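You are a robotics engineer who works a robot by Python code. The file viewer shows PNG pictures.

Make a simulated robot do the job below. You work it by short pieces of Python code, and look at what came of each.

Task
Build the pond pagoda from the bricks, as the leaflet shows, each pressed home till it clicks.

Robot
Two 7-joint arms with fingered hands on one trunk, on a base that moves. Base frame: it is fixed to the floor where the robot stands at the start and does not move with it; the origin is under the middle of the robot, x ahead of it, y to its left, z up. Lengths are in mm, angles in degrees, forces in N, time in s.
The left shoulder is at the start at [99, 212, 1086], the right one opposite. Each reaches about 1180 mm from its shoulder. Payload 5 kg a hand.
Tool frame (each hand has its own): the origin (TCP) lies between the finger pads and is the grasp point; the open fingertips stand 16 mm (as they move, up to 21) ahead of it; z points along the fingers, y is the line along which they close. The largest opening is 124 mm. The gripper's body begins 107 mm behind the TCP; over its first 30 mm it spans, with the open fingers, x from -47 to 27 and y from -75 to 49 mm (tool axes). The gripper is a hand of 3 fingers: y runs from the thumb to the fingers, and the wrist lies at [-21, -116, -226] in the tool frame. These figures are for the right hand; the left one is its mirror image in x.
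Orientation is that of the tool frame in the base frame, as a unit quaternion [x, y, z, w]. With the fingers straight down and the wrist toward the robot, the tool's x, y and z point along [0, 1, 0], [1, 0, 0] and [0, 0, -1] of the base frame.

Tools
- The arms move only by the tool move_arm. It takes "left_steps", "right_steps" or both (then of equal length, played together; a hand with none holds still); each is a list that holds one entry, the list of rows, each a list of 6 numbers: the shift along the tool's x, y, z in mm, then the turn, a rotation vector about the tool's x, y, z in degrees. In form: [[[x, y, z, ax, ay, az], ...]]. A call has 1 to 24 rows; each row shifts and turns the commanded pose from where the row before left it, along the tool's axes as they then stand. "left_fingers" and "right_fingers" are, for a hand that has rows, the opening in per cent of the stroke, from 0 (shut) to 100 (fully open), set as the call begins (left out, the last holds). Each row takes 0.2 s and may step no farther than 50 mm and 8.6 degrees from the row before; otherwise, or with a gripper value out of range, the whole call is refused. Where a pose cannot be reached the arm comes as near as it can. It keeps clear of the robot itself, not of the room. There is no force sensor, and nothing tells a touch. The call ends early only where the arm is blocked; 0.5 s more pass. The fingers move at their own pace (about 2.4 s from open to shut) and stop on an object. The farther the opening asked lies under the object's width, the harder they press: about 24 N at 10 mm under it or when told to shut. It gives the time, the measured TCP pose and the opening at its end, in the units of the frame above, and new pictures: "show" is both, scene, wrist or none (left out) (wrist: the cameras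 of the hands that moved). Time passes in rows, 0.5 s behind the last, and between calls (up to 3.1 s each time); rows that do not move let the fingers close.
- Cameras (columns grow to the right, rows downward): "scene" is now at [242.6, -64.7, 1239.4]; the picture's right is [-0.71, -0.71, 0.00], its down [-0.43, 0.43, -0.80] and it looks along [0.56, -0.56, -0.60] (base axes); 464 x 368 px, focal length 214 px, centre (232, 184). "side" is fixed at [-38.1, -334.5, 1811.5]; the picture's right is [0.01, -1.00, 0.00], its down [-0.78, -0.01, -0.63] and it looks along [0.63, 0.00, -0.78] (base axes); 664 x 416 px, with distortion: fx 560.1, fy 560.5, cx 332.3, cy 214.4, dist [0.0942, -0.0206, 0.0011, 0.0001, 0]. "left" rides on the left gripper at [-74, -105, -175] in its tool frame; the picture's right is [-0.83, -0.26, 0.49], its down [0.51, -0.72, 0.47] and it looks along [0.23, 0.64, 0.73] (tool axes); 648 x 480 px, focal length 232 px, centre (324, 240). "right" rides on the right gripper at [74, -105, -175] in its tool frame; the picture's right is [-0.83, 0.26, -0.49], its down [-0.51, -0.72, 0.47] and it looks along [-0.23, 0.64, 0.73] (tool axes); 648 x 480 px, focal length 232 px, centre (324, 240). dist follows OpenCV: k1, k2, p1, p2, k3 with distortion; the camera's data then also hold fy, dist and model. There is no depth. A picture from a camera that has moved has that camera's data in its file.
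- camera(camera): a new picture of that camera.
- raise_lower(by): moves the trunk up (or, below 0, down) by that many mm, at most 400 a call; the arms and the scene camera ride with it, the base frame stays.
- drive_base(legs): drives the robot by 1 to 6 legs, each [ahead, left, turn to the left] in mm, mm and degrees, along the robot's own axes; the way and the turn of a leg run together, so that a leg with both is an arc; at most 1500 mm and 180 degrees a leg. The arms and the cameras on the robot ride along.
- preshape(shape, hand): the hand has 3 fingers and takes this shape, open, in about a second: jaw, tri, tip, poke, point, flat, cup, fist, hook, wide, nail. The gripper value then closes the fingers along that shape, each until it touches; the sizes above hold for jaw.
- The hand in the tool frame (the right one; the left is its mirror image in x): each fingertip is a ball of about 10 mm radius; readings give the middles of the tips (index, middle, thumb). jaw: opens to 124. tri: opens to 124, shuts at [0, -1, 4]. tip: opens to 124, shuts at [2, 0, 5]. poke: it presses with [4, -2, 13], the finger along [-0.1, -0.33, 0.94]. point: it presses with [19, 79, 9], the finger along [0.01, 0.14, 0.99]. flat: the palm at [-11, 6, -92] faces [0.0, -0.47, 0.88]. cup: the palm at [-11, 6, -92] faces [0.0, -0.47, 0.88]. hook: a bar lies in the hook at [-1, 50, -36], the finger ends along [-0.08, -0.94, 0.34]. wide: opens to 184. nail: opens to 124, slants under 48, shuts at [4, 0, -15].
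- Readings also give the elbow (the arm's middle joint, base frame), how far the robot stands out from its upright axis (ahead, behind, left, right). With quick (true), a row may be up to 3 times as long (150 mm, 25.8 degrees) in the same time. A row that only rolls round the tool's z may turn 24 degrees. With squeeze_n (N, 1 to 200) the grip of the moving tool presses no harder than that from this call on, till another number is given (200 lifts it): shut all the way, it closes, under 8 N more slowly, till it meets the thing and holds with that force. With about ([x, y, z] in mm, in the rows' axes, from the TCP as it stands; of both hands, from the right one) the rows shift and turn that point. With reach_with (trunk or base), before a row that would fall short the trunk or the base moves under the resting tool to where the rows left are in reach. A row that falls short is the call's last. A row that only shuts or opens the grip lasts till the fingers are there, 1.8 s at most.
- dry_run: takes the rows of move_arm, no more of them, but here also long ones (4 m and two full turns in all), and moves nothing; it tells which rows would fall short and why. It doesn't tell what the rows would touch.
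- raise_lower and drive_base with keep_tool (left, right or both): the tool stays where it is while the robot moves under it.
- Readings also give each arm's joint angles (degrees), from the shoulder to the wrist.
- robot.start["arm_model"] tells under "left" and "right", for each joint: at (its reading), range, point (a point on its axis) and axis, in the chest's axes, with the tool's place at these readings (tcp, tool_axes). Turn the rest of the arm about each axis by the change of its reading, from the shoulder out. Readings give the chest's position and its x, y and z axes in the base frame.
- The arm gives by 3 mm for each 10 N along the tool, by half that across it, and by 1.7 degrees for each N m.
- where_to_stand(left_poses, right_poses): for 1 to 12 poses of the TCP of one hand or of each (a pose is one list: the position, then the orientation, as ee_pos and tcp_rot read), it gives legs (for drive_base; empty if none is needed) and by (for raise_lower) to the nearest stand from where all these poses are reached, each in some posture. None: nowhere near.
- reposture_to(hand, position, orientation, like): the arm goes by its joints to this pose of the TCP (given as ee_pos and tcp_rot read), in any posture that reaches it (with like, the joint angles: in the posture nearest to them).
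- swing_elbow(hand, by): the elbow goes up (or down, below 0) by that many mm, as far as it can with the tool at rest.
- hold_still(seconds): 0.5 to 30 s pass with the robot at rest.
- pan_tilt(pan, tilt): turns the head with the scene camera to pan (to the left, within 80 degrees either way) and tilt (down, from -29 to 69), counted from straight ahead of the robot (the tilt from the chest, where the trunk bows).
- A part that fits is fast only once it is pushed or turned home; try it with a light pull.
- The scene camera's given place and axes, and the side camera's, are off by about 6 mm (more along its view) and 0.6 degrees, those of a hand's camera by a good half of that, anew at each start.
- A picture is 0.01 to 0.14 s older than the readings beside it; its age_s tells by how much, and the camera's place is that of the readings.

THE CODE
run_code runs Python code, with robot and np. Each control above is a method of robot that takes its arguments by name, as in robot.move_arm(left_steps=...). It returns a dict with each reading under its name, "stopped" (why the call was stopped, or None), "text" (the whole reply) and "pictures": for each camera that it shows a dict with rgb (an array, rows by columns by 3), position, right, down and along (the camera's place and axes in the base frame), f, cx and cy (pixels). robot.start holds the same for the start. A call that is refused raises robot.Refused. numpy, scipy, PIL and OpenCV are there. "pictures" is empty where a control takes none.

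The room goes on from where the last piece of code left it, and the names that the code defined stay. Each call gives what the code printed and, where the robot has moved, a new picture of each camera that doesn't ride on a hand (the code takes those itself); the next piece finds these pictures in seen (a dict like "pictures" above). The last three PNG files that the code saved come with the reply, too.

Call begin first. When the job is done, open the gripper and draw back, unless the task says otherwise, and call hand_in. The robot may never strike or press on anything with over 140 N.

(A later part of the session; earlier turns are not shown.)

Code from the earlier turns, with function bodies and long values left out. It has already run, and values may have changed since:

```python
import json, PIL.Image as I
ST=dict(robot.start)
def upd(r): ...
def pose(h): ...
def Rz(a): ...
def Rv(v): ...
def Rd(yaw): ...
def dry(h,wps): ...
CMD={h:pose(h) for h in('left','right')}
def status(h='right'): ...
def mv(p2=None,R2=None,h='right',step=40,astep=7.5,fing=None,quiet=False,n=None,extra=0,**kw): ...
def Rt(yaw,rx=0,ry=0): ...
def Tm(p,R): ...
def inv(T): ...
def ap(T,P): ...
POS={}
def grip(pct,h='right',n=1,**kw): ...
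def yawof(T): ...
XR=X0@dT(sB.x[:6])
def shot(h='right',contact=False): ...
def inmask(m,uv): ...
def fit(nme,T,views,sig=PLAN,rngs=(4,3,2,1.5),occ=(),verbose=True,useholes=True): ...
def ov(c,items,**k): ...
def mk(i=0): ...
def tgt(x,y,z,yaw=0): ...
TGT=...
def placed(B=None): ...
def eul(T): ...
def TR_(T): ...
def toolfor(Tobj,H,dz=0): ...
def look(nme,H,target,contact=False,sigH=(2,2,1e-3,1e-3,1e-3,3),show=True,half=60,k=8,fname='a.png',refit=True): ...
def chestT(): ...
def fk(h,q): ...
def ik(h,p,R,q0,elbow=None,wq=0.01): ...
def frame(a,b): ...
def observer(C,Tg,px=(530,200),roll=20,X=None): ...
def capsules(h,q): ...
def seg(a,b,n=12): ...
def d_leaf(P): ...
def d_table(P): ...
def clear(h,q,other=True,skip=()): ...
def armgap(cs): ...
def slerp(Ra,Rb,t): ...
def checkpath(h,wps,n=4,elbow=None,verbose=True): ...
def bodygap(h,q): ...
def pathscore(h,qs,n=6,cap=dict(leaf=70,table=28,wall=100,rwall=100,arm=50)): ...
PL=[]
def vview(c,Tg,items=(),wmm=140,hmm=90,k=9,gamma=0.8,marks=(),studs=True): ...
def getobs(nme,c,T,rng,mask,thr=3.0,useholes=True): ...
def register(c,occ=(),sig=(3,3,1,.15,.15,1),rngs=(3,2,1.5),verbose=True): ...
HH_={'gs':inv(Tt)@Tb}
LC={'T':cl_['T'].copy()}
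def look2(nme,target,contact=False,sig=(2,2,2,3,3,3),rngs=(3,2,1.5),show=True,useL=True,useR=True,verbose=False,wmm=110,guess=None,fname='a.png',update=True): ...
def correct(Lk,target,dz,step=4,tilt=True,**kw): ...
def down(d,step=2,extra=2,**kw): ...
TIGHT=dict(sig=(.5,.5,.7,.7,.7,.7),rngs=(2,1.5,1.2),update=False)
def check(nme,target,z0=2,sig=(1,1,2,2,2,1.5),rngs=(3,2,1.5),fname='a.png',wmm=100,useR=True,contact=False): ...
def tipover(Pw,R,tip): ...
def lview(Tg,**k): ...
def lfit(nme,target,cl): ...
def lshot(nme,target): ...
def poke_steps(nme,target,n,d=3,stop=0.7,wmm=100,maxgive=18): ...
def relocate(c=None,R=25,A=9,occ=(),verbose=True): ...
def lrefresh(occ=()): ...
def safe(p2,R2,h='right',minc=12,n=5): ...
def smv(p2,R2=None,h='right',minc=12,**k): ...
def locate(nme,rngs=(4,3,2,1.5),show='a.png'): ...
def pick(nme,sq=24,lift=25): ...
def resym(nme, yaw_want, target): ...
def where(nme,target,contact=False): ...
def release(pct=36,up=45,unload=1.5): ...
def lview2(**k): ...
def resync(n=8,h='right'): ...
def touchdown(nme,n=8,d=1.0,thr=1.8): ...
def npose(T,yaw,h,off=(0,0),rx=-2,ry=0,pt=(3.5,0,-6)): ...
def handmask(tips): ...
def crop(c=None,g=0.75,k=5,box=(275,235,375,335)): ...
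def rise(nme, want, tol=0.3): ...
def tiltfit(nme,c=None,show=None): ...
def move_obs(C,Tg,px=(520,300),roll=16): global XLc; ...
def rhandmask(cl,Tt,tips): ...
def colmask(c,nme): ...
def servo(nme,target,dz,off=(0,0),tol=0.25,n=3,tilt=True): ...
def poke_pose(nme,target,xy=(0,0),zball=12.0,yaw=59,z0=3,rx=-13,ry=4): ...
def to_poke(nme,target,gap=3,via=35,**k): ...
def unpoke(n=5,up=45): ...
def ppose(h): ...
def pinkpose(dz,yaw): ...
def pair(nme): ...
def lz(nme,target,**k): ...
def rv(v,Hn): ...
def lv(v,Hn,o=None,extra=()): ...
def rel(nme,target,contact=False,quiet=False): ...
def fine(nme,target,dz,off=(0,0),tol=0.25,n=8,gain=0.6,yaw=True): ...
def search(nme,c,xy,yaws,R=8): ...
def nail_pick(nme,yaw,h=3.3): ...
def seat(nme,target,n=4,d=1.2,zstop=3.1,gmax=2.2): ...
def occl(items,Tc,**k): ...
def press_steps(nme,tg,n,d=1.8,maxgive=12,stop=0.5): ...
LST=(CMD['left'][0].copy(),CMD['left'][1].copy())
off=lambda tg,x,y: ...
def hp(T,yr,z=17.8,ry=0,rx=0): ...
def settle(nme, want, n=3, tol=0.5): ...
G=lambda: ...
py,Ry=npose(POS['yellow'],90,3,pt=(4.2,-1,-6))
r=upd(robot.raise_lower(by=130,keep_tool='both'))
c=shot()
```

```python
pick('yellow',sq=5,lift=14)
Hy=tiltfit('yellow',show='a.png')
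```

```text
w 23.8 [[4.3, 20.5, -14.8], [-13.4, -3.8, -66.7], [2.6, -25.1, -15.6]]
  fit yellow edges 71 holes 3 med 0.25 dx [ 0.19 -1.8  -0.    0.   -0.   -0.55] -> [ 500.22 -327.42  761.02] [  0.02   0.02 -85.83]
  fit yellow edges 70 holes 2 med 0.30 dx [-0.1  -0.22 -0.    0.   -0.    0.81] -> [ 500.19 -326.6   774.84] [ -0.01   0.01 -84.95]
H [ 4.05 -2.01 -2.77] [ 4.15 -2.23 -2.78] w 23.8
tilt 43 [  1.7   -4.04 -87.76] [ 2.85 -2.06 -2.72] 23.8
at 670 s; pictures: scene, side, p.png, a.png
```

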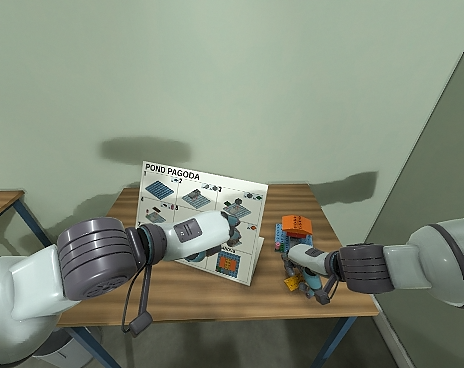

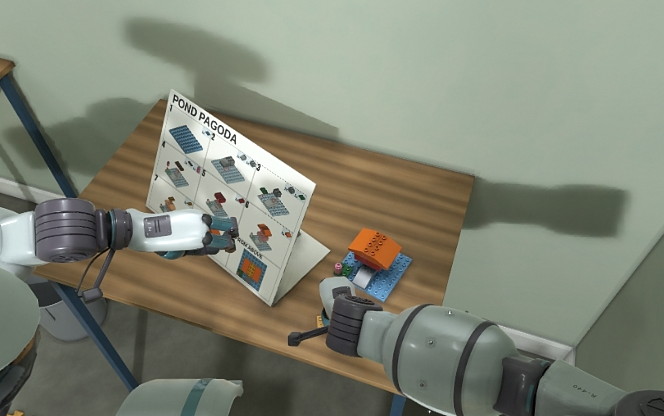

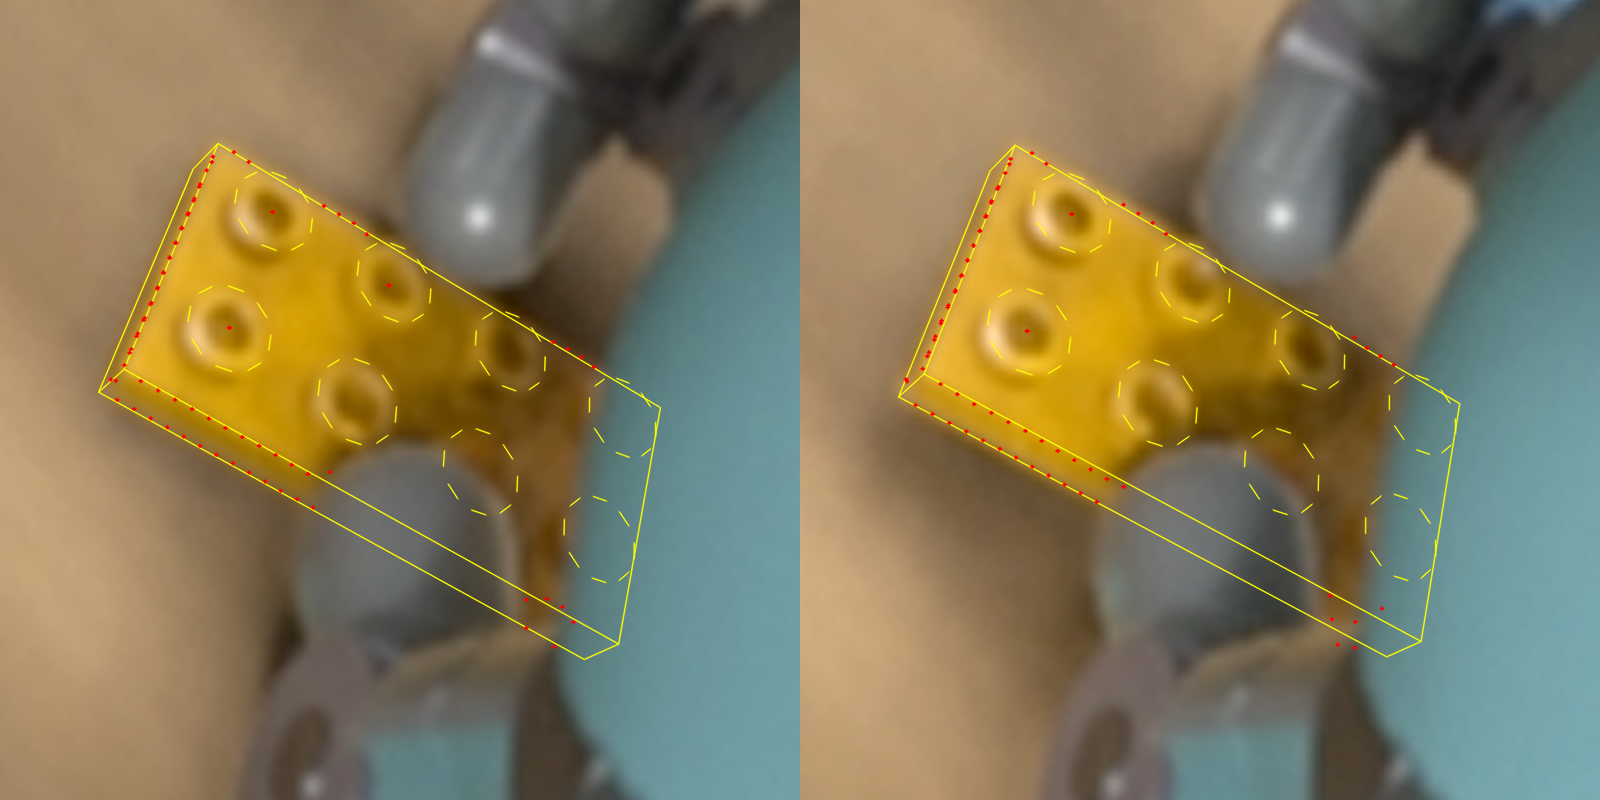

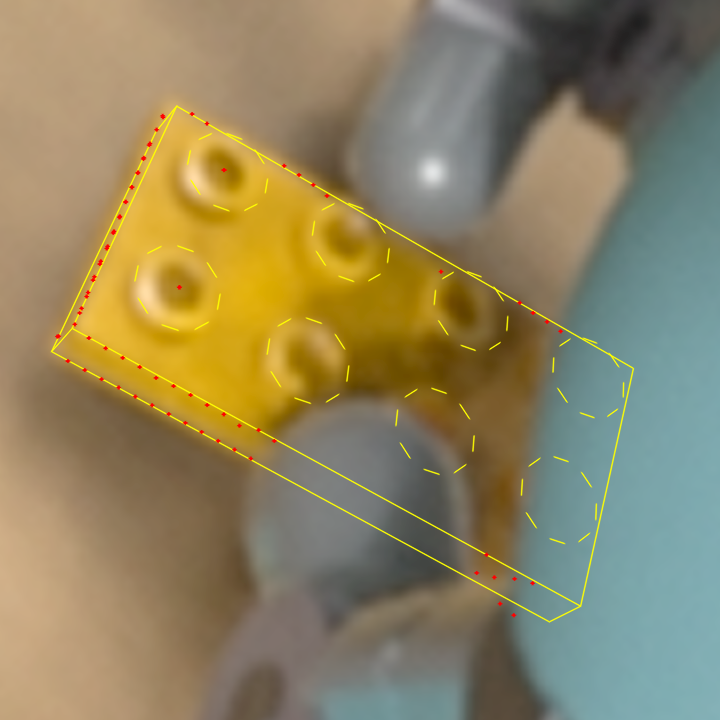

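```python
smv(CMD['right'][0]+[0,-30,55],step=8)
smv((530,-450,890),Rt(25,-2,0),step=15,astep=3)
tg=TGT['yellow'];resym('yellow',57,tg)
ph,Rh=toolfor(POS['base']@tg,HH_['yellow'],45);print(ph,yawof(Tm(ph,Rh))-90)
smv(ph+[5,-25,0],Rh,step=15,astep=3,extra=1)
tiltfit('yellow',show='a.png')
checkpath('left',[PL[i] for i in (4,5,6,7,8,9,10)]+[LST],n=2)
print(dry('left',[PL[i] for i in (4,5,6,7,8,9,10)]+[LST])[:400])
```

```text
right [ 501.7 -358.7  827.6] elbow [91.1, -692.9, 1198.0] err [-1.28  2.75  0.26] {'leaf': (89, 'fing')}
right [ 529.6 -449.2  889.9] elbow [31.1, -691.6, 1221.3] err [-0.4  0.8 -0.1] {}
[ 648.09 -416.13  892.7 ] 57.44911104511934
right [ 652.1 -440.8  892.4] elbow [186.1, -680.5, 1184.5] err [-0.99  0.33 -0.3 ] {}
tilt 44 [ -0.09  -3.15 -34.8 ] [ 4.26 -2.19 -2.86] 23.8
[ 526.82 -176.24  933.92] [ 85.  33. -74. 131.  41. -45.  -5.] [429. 447. 984.] {'leaf': (77, 'fing'), 'table': (141, 'thumb'), 'wall': (503, 'fing'), 'rwall': (754, 'fing'), 'arm': (192, 'fing')}
[ 497.84 -226.76  891.27] [ 86.  27. -81. 129.  35. -44. -13.] [447. 400. 969.] {'leaf': (69, 'thumb'), 'table': (103, 'thumb'), 'wall': (521, 'fing'), 'rwall': (695, 'fing'), 'arm': (182, 'fing')}
[ 459.51 -273.6   865.  ] [ 87.  21. -88. 127.  29. -45. -21.] [465. 351. 964.] {'leaf': (82, 'thumb'), 'table': (80, 'fing'), 'wall': (543, 'thumb'), 'rwall': (638, 'fing'), 'arm': (197, 'fing')}
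[ 412.9  -315.27  865.  ] [ 90.  15. -94. 127.  25. -48. -27.] [486. 297. 975.] {'leaf': (134, 'thumb'), 'table': (76, 'fing'), 'wall': (568, 'thumb'), 'rwall': (585, 'fing'), 'arm': (216, 'fore')}
[ 437.17 -350.26  865.  ] [ 91.  11. -96. 123.  17. -46. -33.] [493. 268. 977.] {'leaf': (131, 'thumb'), 'table': (70, 'fing'), 'wall': (533, 'thumb'), 'rwall': (561, 'fing'), 'arm': (180, 'thumb')}
[ 455.83 -384.33  865.  ] [ 91.   8. -99. 118.   8. -44. -39.] [497. 240. 980.] {'leaf': (140, 'thumb'), 'table': (64, 'fing'), 'wall': (504, 'thumb'), 'rwall': (536, 'fing'), 'arm': (149, 'thumb')}
[ 468.03 -417.38  865.  ] [  92.    4. -102.  114.   -2.  -42.  -45.] [499. 213. 981.] {'leaf': (137, 'cam'), 'table': (57, 'fing'), 'wall': (484, 'thumb'), 'rwall': (511, 'fing'), 'arm': (122, 'thumb')}
[ 467.17 -426.88  850.53] [  92.    2. -107.  111.  -11.  -46.  -50.] [496. 192. 977.] {'leaf': (128, 'cam'), 'table': (26, 'fing'), 'wall': (485, 'thumb'), 'rwall': (505, 'fing'), 'arm': (123, 'thumb')}
worst {'leaf': (69, 'thumb'), 'table': (26, 'fing'), 'wall': (484, 'thumb'), 'rwall': (505, 'fing'), 'arm': (122, 'thumb')}
every row is in reach
left fingertips at the last pose, as now bent (base frame): [[470.0, -436.0, 833.0], [458.0, -446.0, 850.0], [479.0, -418.0, 861.0]]
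at 677 s; pictures: scene, side, a.png
```

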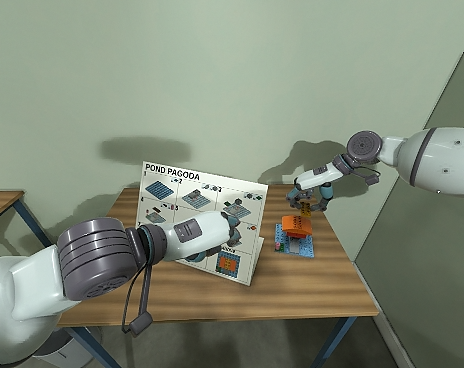

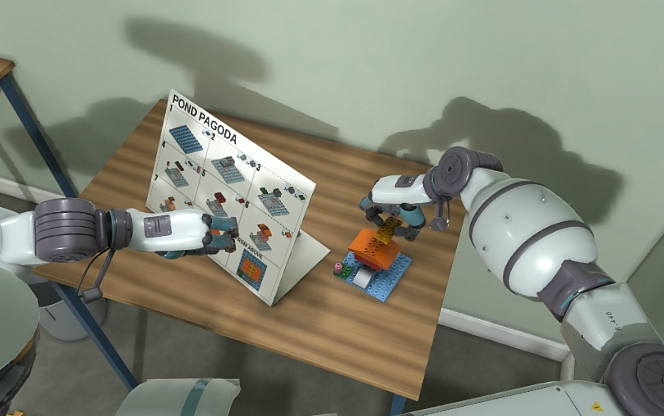

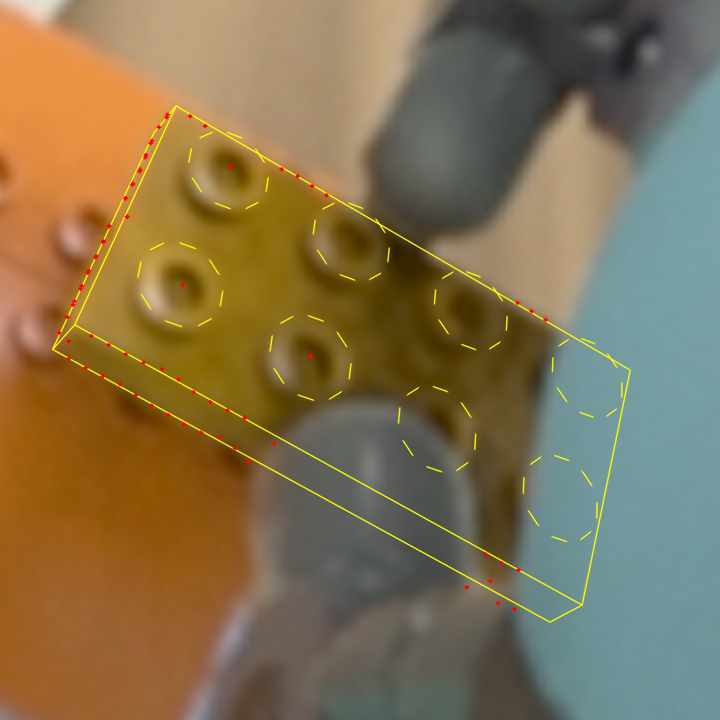

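```python
for i in (4,5,6,7,8,9,10): smv(*PL[i],h='left',step=20,astep=4)
smv(LST[0]+[0,0,8],LST[1],h='left',step=15,astep=3,extra=2)
cl=shot('left');cl['T']=Tm((0,0,8),np.eye(3))@LC['T'];cl['mask']=rhandmask(cl,Tm(*pose('right')),np.array(ST['right_fingertips']))
register(cl,sig=(2.5,2.5,2,.4,.4,.4),rngs=(5,4,3,2,1.5));LC['T']=cl['T'].copy()
I.fromarray(vview(cl,ap(POS['base'],[0,0,55]),placed(),wmm=190,hmm=140,k=6)).save('b.png')
smv(*toolfor(POS['base']@tg,HH_['yellow'],30),step=8)
smv(*toolfor(POS['base']@tg,HH_['yellow'],14),step=5,extra=2)
Lk=look2('yellow',tg,wmm=100)
```

```text
left [ 527.5 -176.2  934.3] elbow [428.5, 449.2, 981.0] err [0.68 0.04 0.38] {'leaf': (78, 'fing')}
left [ 498.5 -226.4  891.5] elbow [444.4, 398.4, 963.9] err [0.66 0.36 0.23] {'leaf': (70, 'thumb')}
left [ 458.5 -272.9  865.9] elbow [466.1, 351.3, 960.9] err [-1.01  0.7   0.9 ] {'leaf': (82, 'thumb'), 'table': (82, 'fing')}
left [ 412.7 -314.7  865. ] elbow [484.2, 300.5, 969.5] err [-0.2   0.57  0.  ] {'table': (76, 'fing')}
left [ 437.  -349.5  865.3] elbow [490.2, 271.1, 974.4] err [-0.17  0.76  0.3 ] {'table': (70, 'fing')}
left [ 454.5 -382.8  866.5] elbow [497.7, 242.3, 977.9] err [-1.33  1.53  1.5 ] {'table': (65, 'fing')}
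left [ 467.8 -417.   867.6] elbow [497.6, 216.2, 974.7] err [-0.23  0.38  2.6 ] {'table': (58, 'fing')}
left [ 466.9 -425.7  859.4] elbow [497.7, 197.1, 978.7] err [-0.27  1.18  0.87] {'table': (36, 'fing')}
  fit base edges 66 holes 4 med 0.21 dx [-0.83  0.25 -1.05 -0.16  0.19 -0.28] -> [ 642.77 -415.2   759.75] [ -0.17   0.19 -32.52]
right [ 648.1 -415.8  877. ] elbow [190.9, -677.4, 1181.5] err [ 0.01  0.33 -0.7 ] {'leaf': (73, 'palm')}
right [ 648.  -415.1  861.4] elbow [192.7, -676.0, 1175.2] err [-0.09  1.03 -0.3 ] {'leaf': (80, 'palm')}
yellow rel [-0.83  2.36 12.7 ] [ 1.19 -1.68  0.13] | inhand [ 3.84 -0.65 -1.2 ] | n [77, 92] med 0.17 | base [ 0.9  -0.33 -0.16] -0.12 | tool-cmd [-0.59  1.24  0.21] w 24.0
at 690 s; pictures: scene, side, b.png, a.png
```

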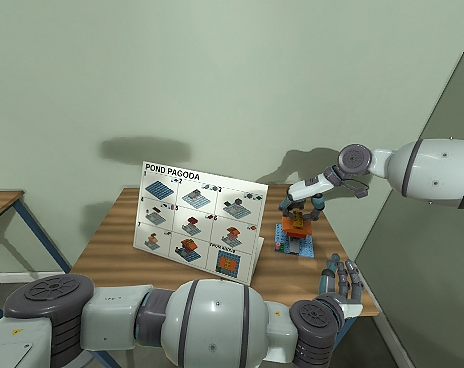

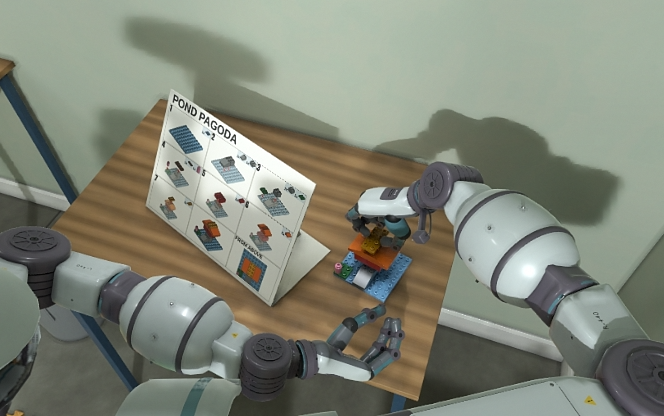

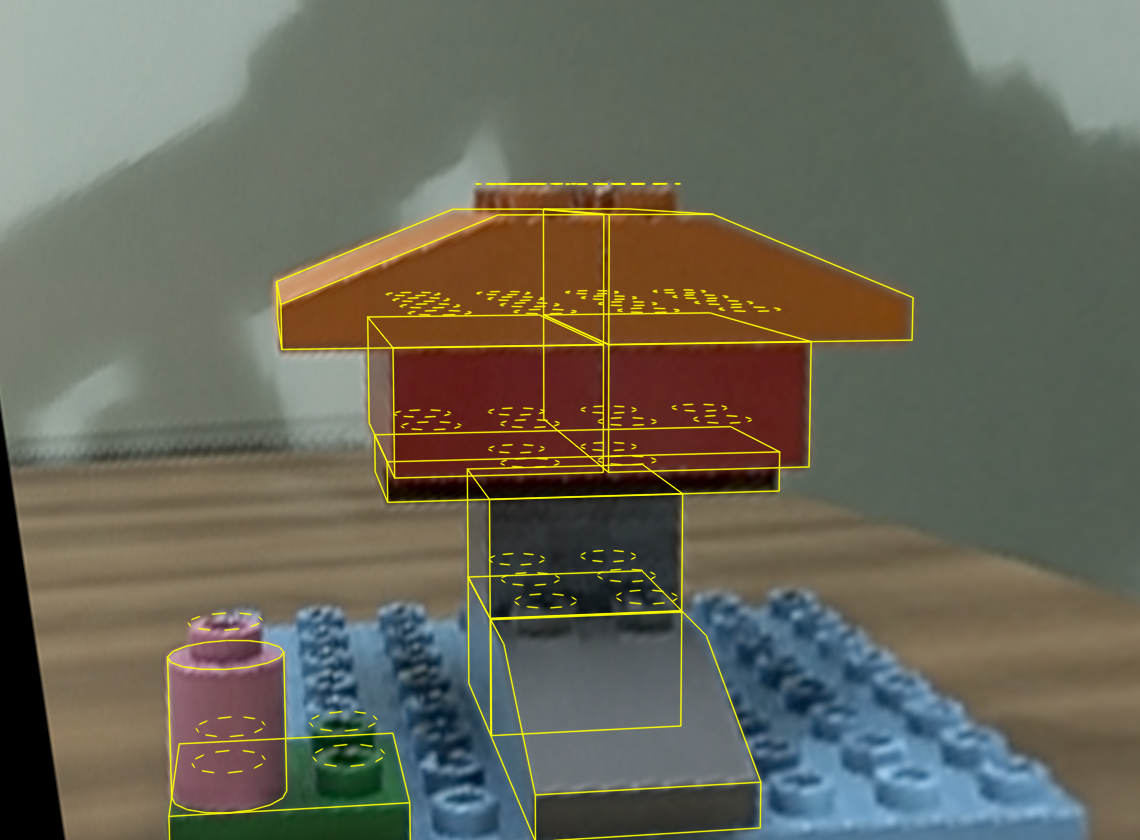

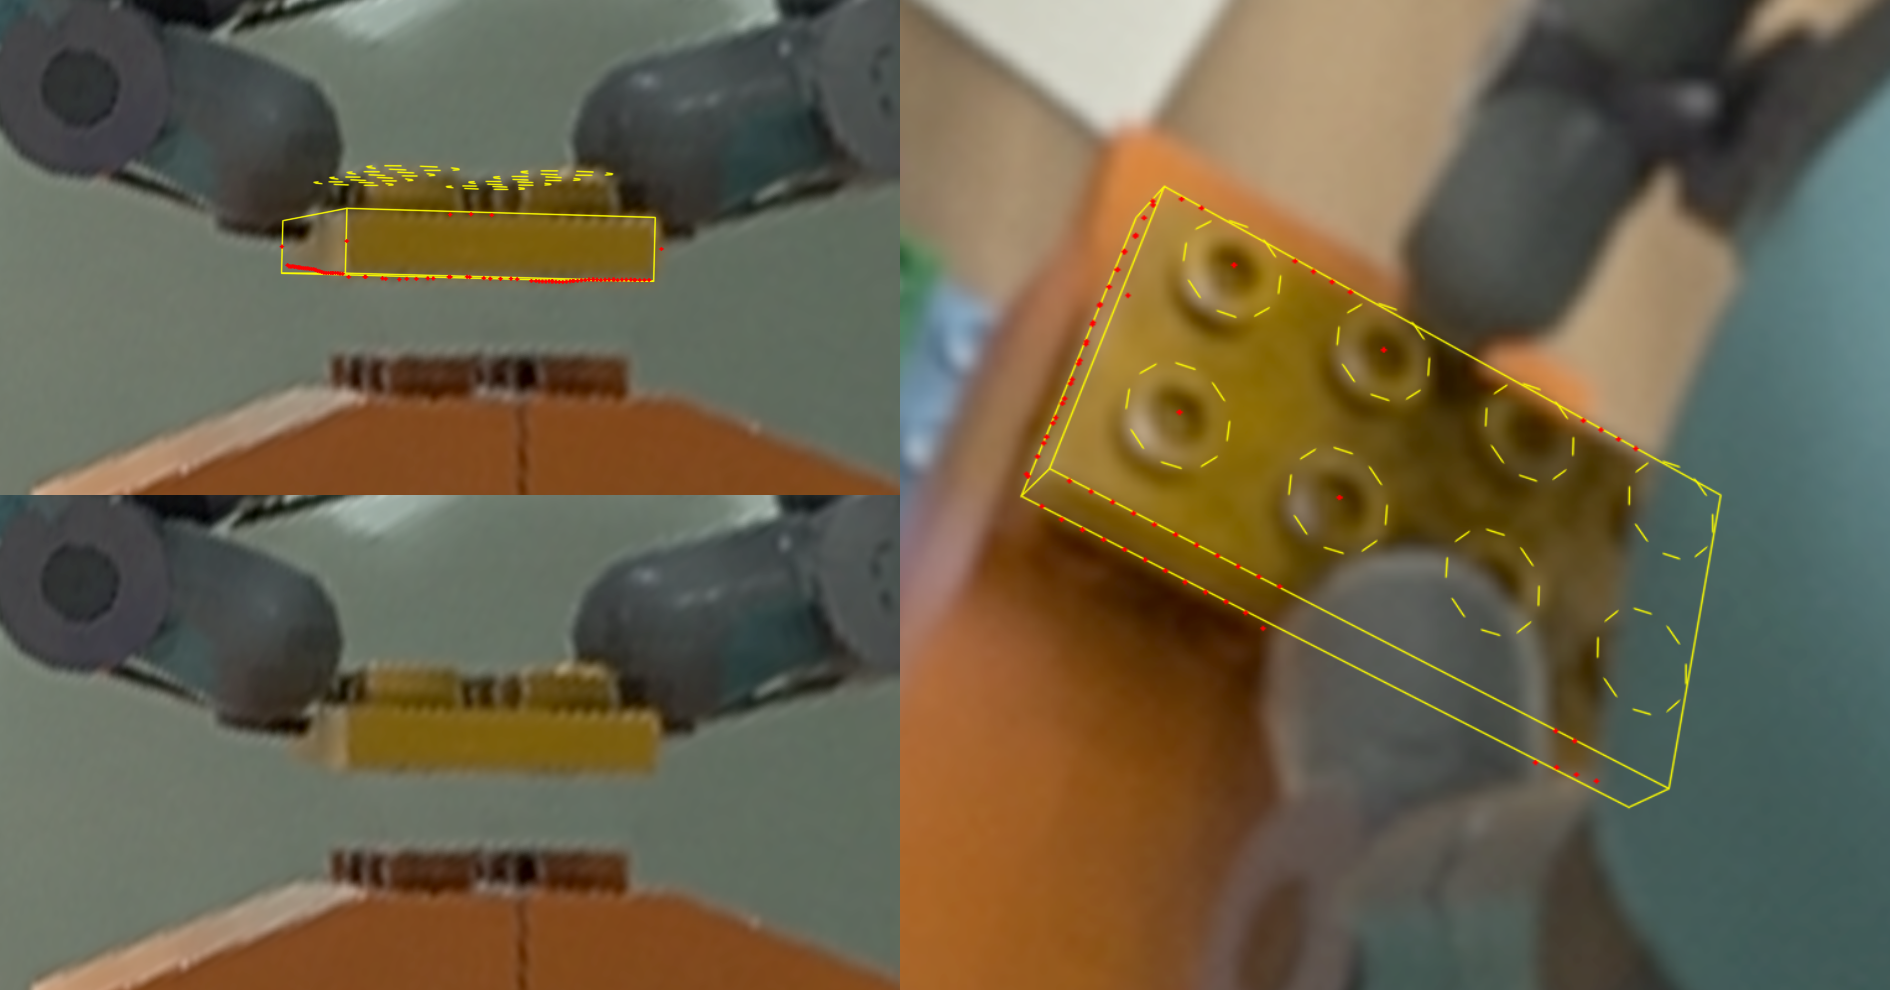

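```python
c=shot();register(c,[('yellow',Lk['Tb'])]);cl=shot('left');cl['T']=LC['T'].copy();cl['mask']=rhandmask(cl,c['T']@inv(XR),c['tips'])
res=[]
for a in (0,-2,-4,-6):
    T0=POS['base']@tg@Tm((-0.5,1.9,14-a*0.3),Rv((0,a,0)))
    T=fit('yellow',T0,[c,cl],sig=(2,2,2,2,3,3),rngs=(2,1.5,1.2),verbose=False);w=np.concatenate([o[4] for o in fit.obs]);s=(w*np.exp(-(fit.r/0.35)**2/2)).sum();E=inv(POS['base']@tg)@T
    print(a,round(s,1),E[:3,3],eul(E),(inv(c['T']@inv(XR))@T)[:3,3]);res.append((s,T))
T=max(res,key=lambda r:r[0])[1]
im=vview(cl,ap(T,[0,0,0]),wmm=70,hmm=36,k=16,gamma=1.0).astype(float);m=im.mean(2,keepdims=True);im=np.clip((m+(im-m)*2.5-40)*2,0,255).astype('uint8')
I.fromarray(np.vstack([im,vview(cl,ap(T,[0,0,0]),[('yellow',T)],wmm=70,hmm=36,k=16)])).save('a.png')
```

```text
fit base edges 50 holes 16 med 0.12 dx [ 0.9  -0.33 -0.15  0.   -0.02 -0.13] -> [ 643.92 -416.62  760.65] [  0.    -0.02 -32.36]
0 105.1 [-0.79  1.69 13.58] [ 0.41 -3.   -0.59] [ 3.78 -1.29 -2.11]
-2 116.0 [-0.79  1.72 13.54] [ 0.4  -2.99 -0.57] [ 3.79 -1.26 -2.07]
-4 92.8 [-0.77  1.46 13.91] [ 0.01 -3.71 -0.9 ] [ 3.77 -1.51 -2.45]
-6 76.6 [-0.87  0.47 15.76] [ 0.07 -6.95 -1.99] [ 3.87 -2.44 -4.33]
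at 690 s; pictures: a.png
```

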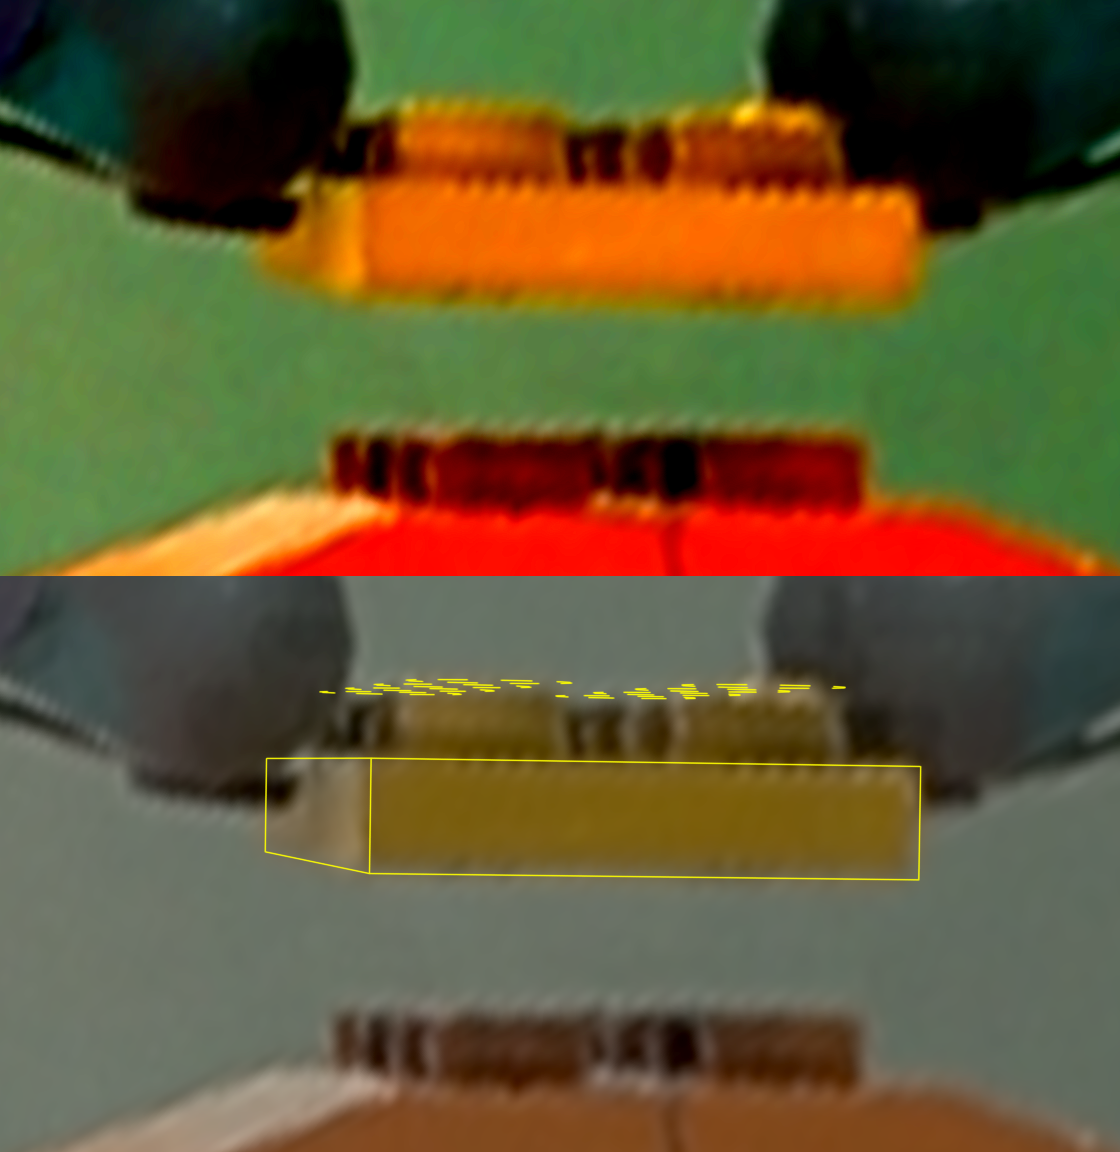

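```python
HH_['yellow']=inv(c['T']@inv(XR))@T
correct(dict(Tb=T),tg,8,step=3)
fine('yellow',tg,6.5,off=(0,0.2),n=4,tol=0.3)
Lk=look2('yellow',tg,wmm=90,**TIGHT)
```

```text
yellow off [-0.45 -0.87  8.21] yaw 0.07 give 1.2
  yellow off [-0.36 -0.81  7.09] yaw 0.02 give 0.0
  yellow off [-0.64  0.24  6.32] yaw 0.08 give 0.1
  yellow off [0.37 0.42 6.26] yaw 0.03 give -0.0
yellow rel [0.2  0.98 5.56] [ 0.56  0.06 -1.01] | inhand [ 3.87 -0.73 -1.31] | n [70, 101] med 0.24 | base [ 1.17 -0.13  0.13] -0.22 | tool-cmd [-1.22  0.85 -0.32] w 23.9
at 694 s; pictures: scene, side, a.png
```

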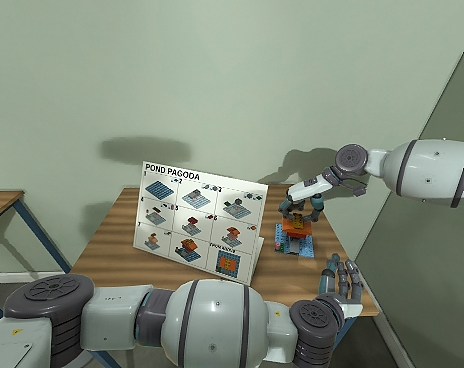

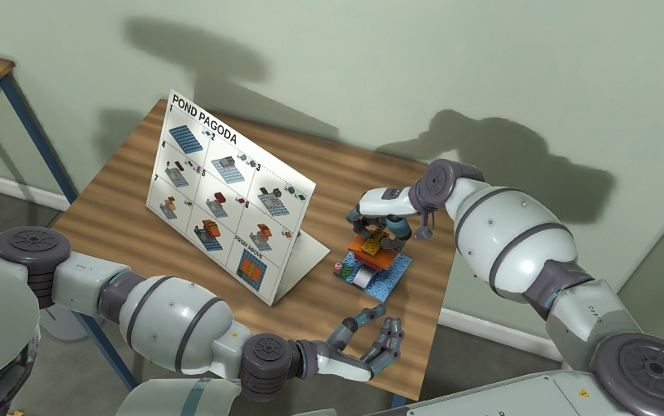

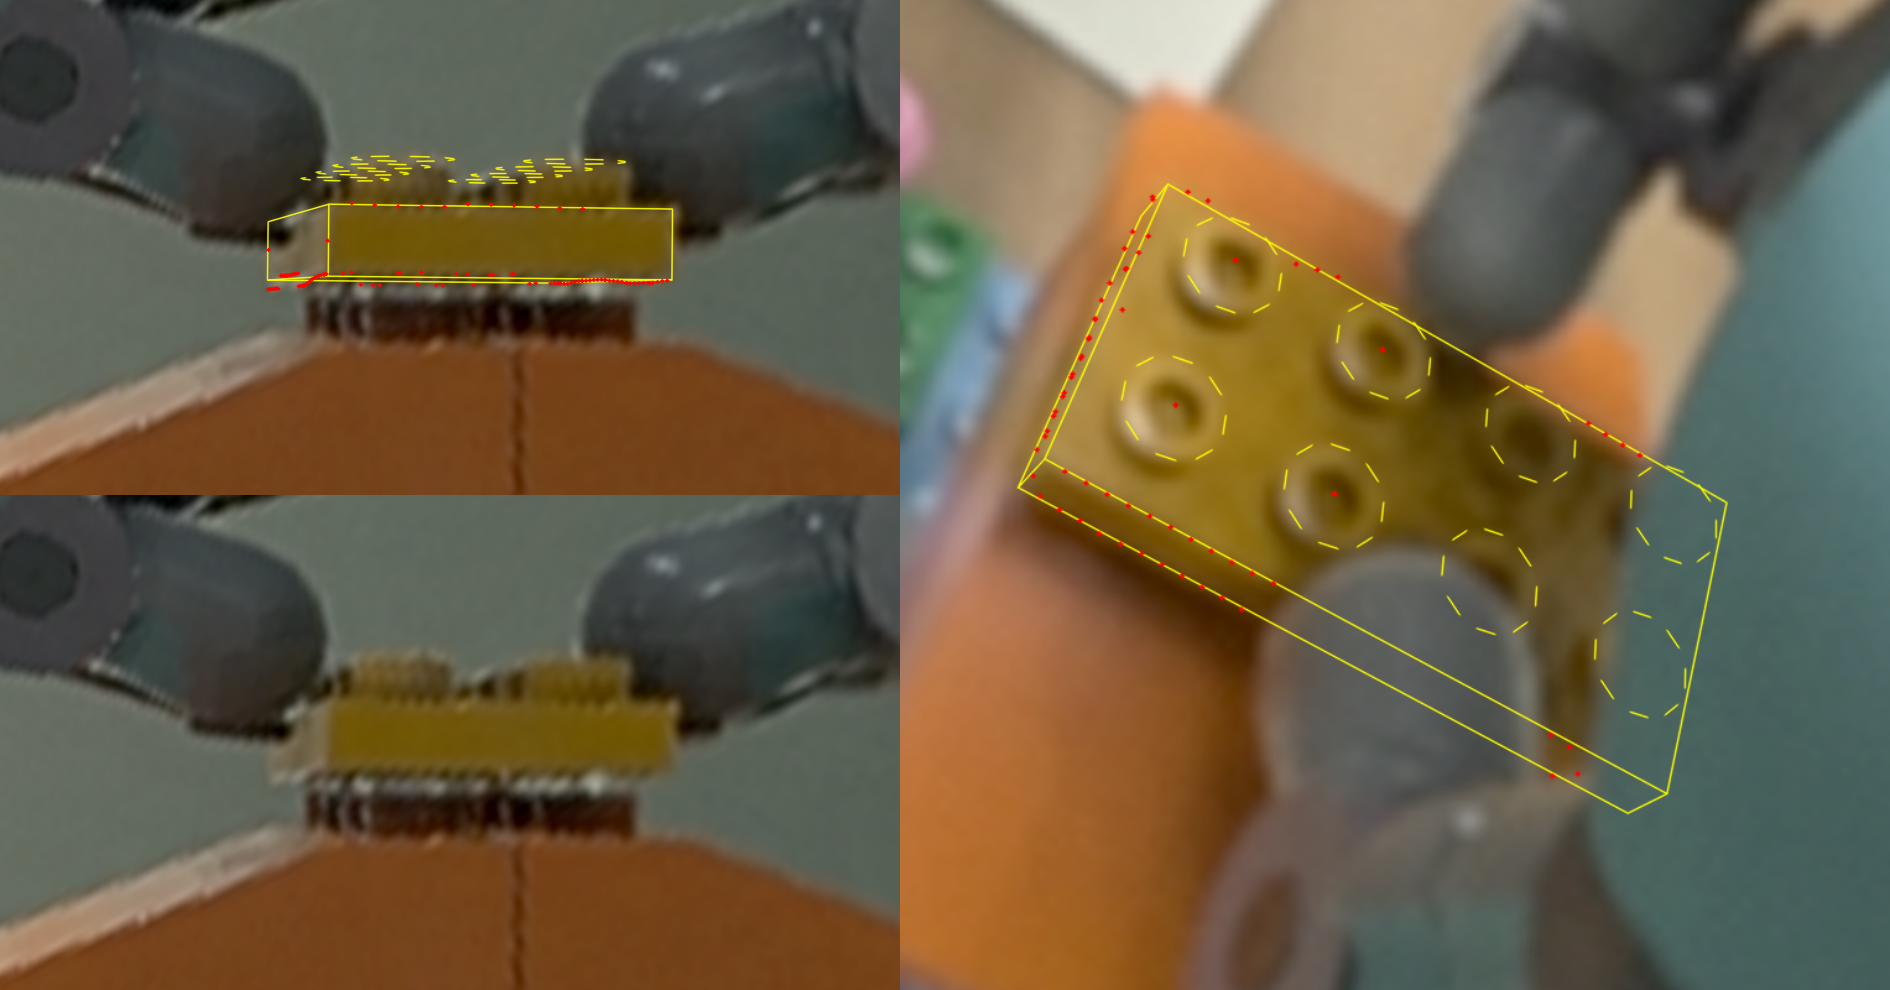

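```python
HH_['yellow']=inv(Lk['Tt'])@Lk['Tb']
fine('yellow',tg,5.6,off=(0,0.1),n=4,tol=0.25)
Lk=look2('yellow',tg,wmm=90,**TIGHT)
c=Lk['c'];I.fromarray(ov(c,[('yellow',Lk['Tb']),('or1',POS['base']@TGT['orR']),('or2',POS['base']@TGT['orL'])],gamma=0.7,half=70,k=7)).save('b.png')
```

```text
yellow off [0.22 0.98 5.53] yaw -1.02 give -0.2
  yellow off [ 0.35 -0.06  5.52] yaw -0.52 give -0.7
  yellow off [0.35 0.03 5.66] yaw -0.49 give -0.7
  yellow off [-0.57 -0.22  5.37] yaw 0.02 give -1.1
yellow rel [0.34 0.71 4.52] [1.6  0.71 1.95] | inhand [ 3.69 -1.13 -0.4 ] | n [72, 100] med 0.21 | base [ 1.47 -0.01 -0.2 ] -0.11 | tool-cmd [-0.91  0.96 -0.62] w 23.7
at 697 s; pictures: scene, side, a.png, b.png
```

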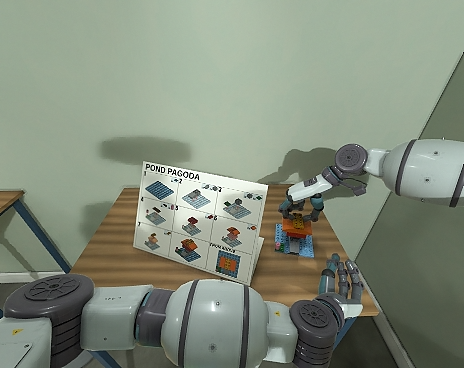

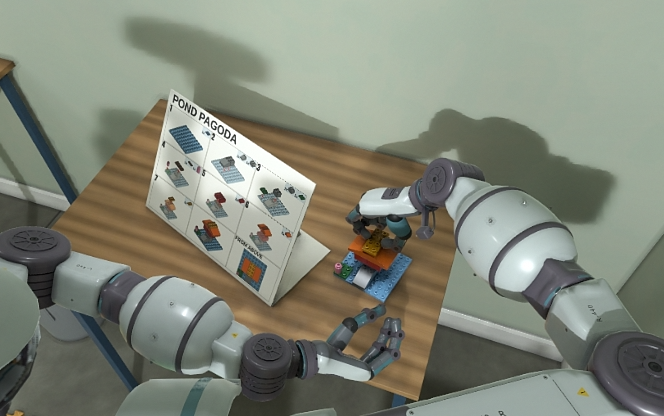

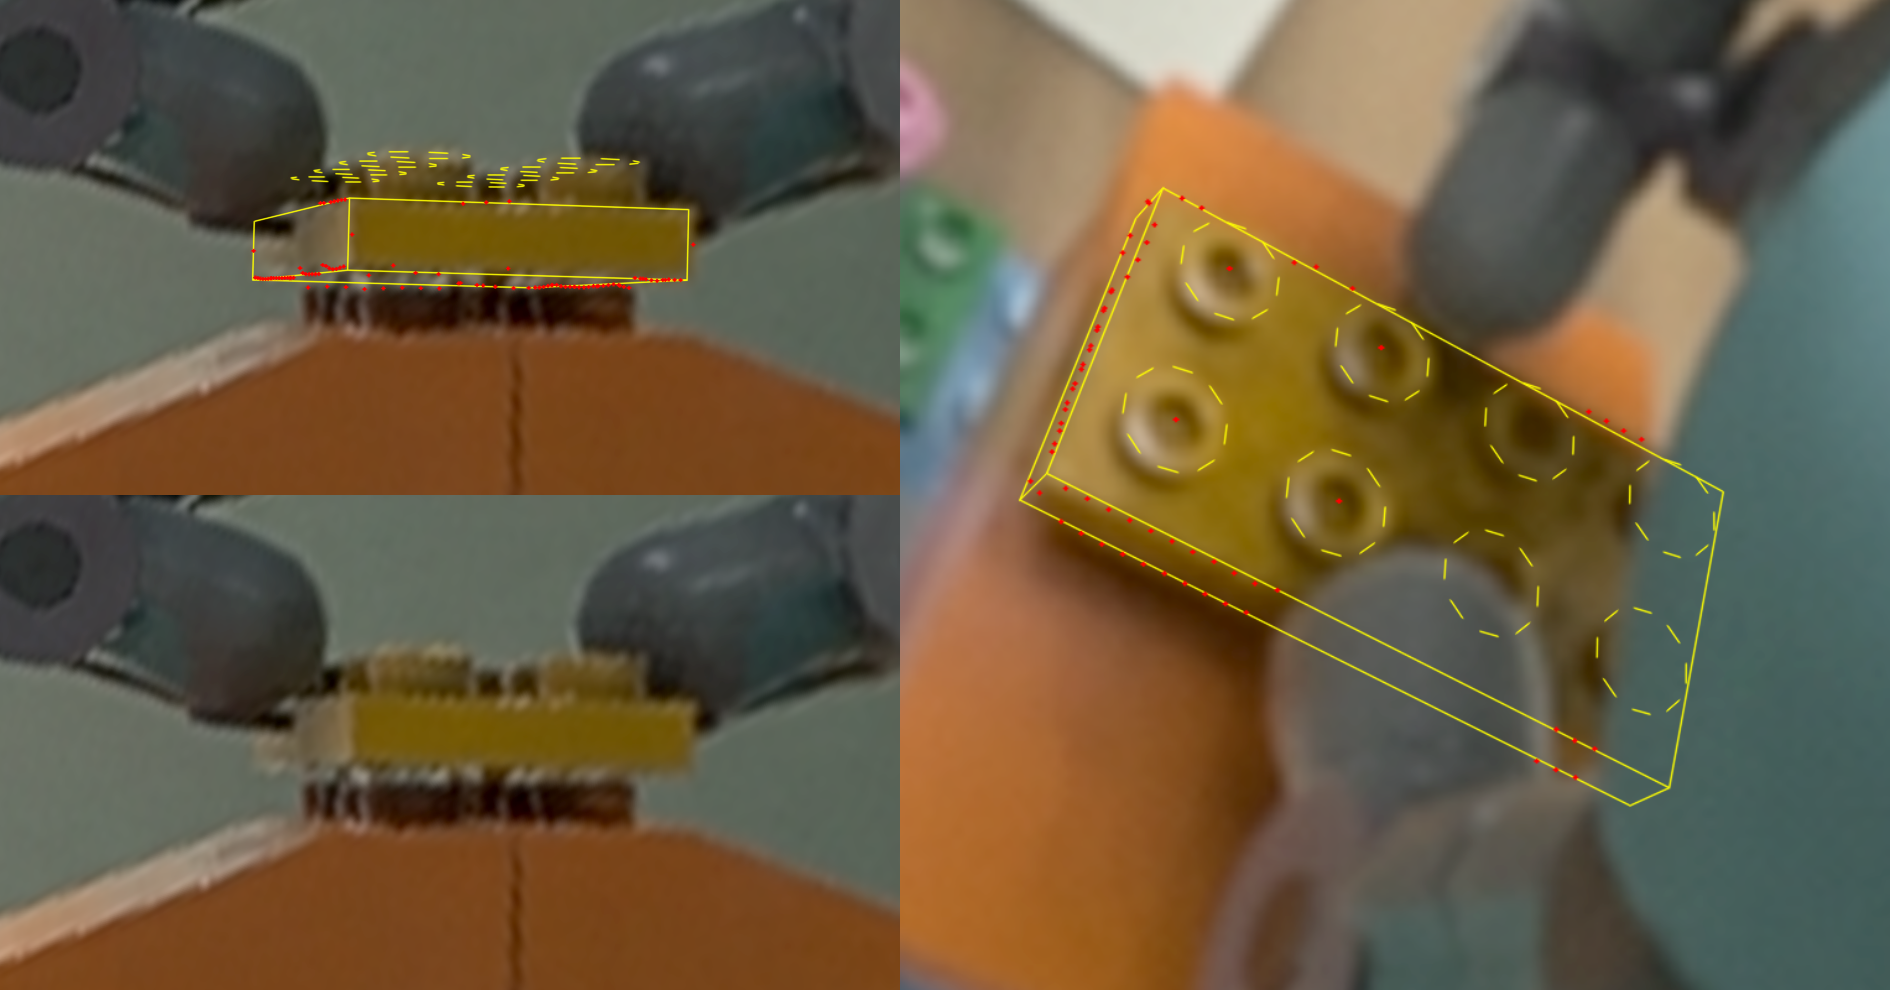

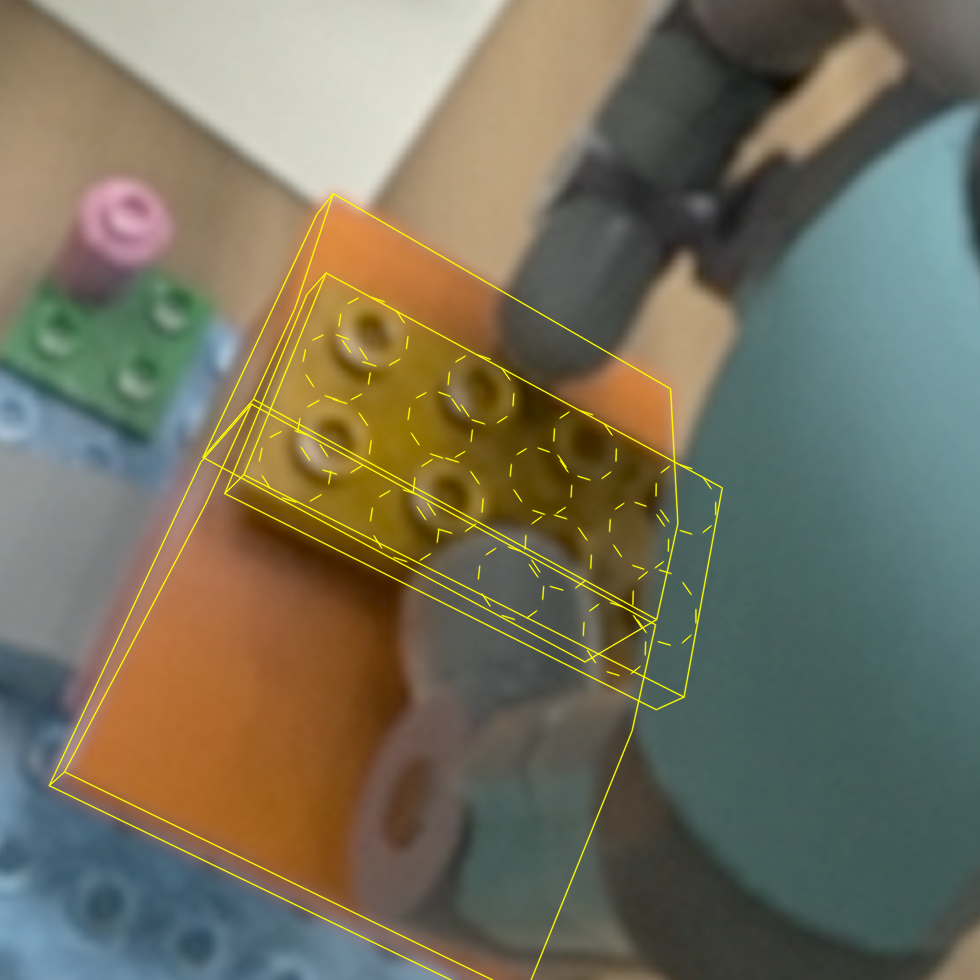

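```python
HY0=inv(c['T']@inv(XR))@T if False else None
HY=HH_['yellow'].copy();HY[:3,3]=[3.79,-1.26,-2.2]
def yl(contact=False,show=False):
    HH_['yellow']=HY.copy()
    return look2('yellow',tg,wmm=90,sig=(1,1,.01,.01,.01,2),rngs=(2,1.5,1.2),update=False,contact=contact,show=show)
def ytrim(dz,n=4,gain=0.6):
    for i in range(n):
        Lk=yl();E=Lk['E'];a=eul(E)[2];d=np.array([0,0.15,dz])-E[:3,3]
        if np.abs(d[:2]).max()<0.35 and abs(a)<0.7 and abs(d[2])<0.8: break
        Tb=Lk['Tb'];d=POS['base'][:3,:3]@(d*gain);D=Tm(Tb[:3,3]+d,Rz(-a*gain))@Tm(-Tb[:3,3],np.eye(3));mv(*TR_(D@Tm(*CMD['right'])),step=3,extra=2,quiet=True)
ytrim(5.6);Lk=yl(show=True)
```

```text
yellow rel [ 0.04 -0.28  6.25] [0.58 0.02 2.49] | inhand [ 4.13 -2.09 -2.19] | n [69, 63] med 0.45 | base [ 1.45 -0.03 -0.14] -0.10 | tool-cmd [-0.88  0.97 -0.68] w 23.7
yellow rel [-0.13 -0.28  6.38] [0.57 0.02 1.02] | inhand [ 4.16 -2.1  -2.19] | n [68, 76] med 0.55 | base [ 1.42  0.32 -0.45] -0.12 | tool-cmd [-1.08  0.84 -0.16] w 23.7
yellow rel [-0.42 -0.16  5.15] [0.56 0.04 0.69] | inhand [ 4.1  -2.02 -2.19] | n [69, 83] med 0.53 | base [ 1.05  0.23 -0.03] -0.15 | tool-cmd [-1.56  0.91 -0.92] w 23.7
yellow rel [-0.62  0.09  6.22] [ 0.58  0.07 -2.89] | inhand [ 4.05 -1.62 -2.19] | n [70, 92] med 0.45 | base [1.63 0.61 0.19] 0.05 | tool-cmd [-2.15  0.89 -0.13] w 23.9
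yellow rel [-0.69 -0.04  5.93] [ 0.57  0.08 -1.9 ] | inhand [ 4.05 -1.63 -2.19] | n [71, 74] med 0.42 | base [1.78 0.92 0.15] 0.02 | tool-cmd [-2.64  0.94 -0.04] w 23.9
at 699 s; pictures: scene, side, a.png
```

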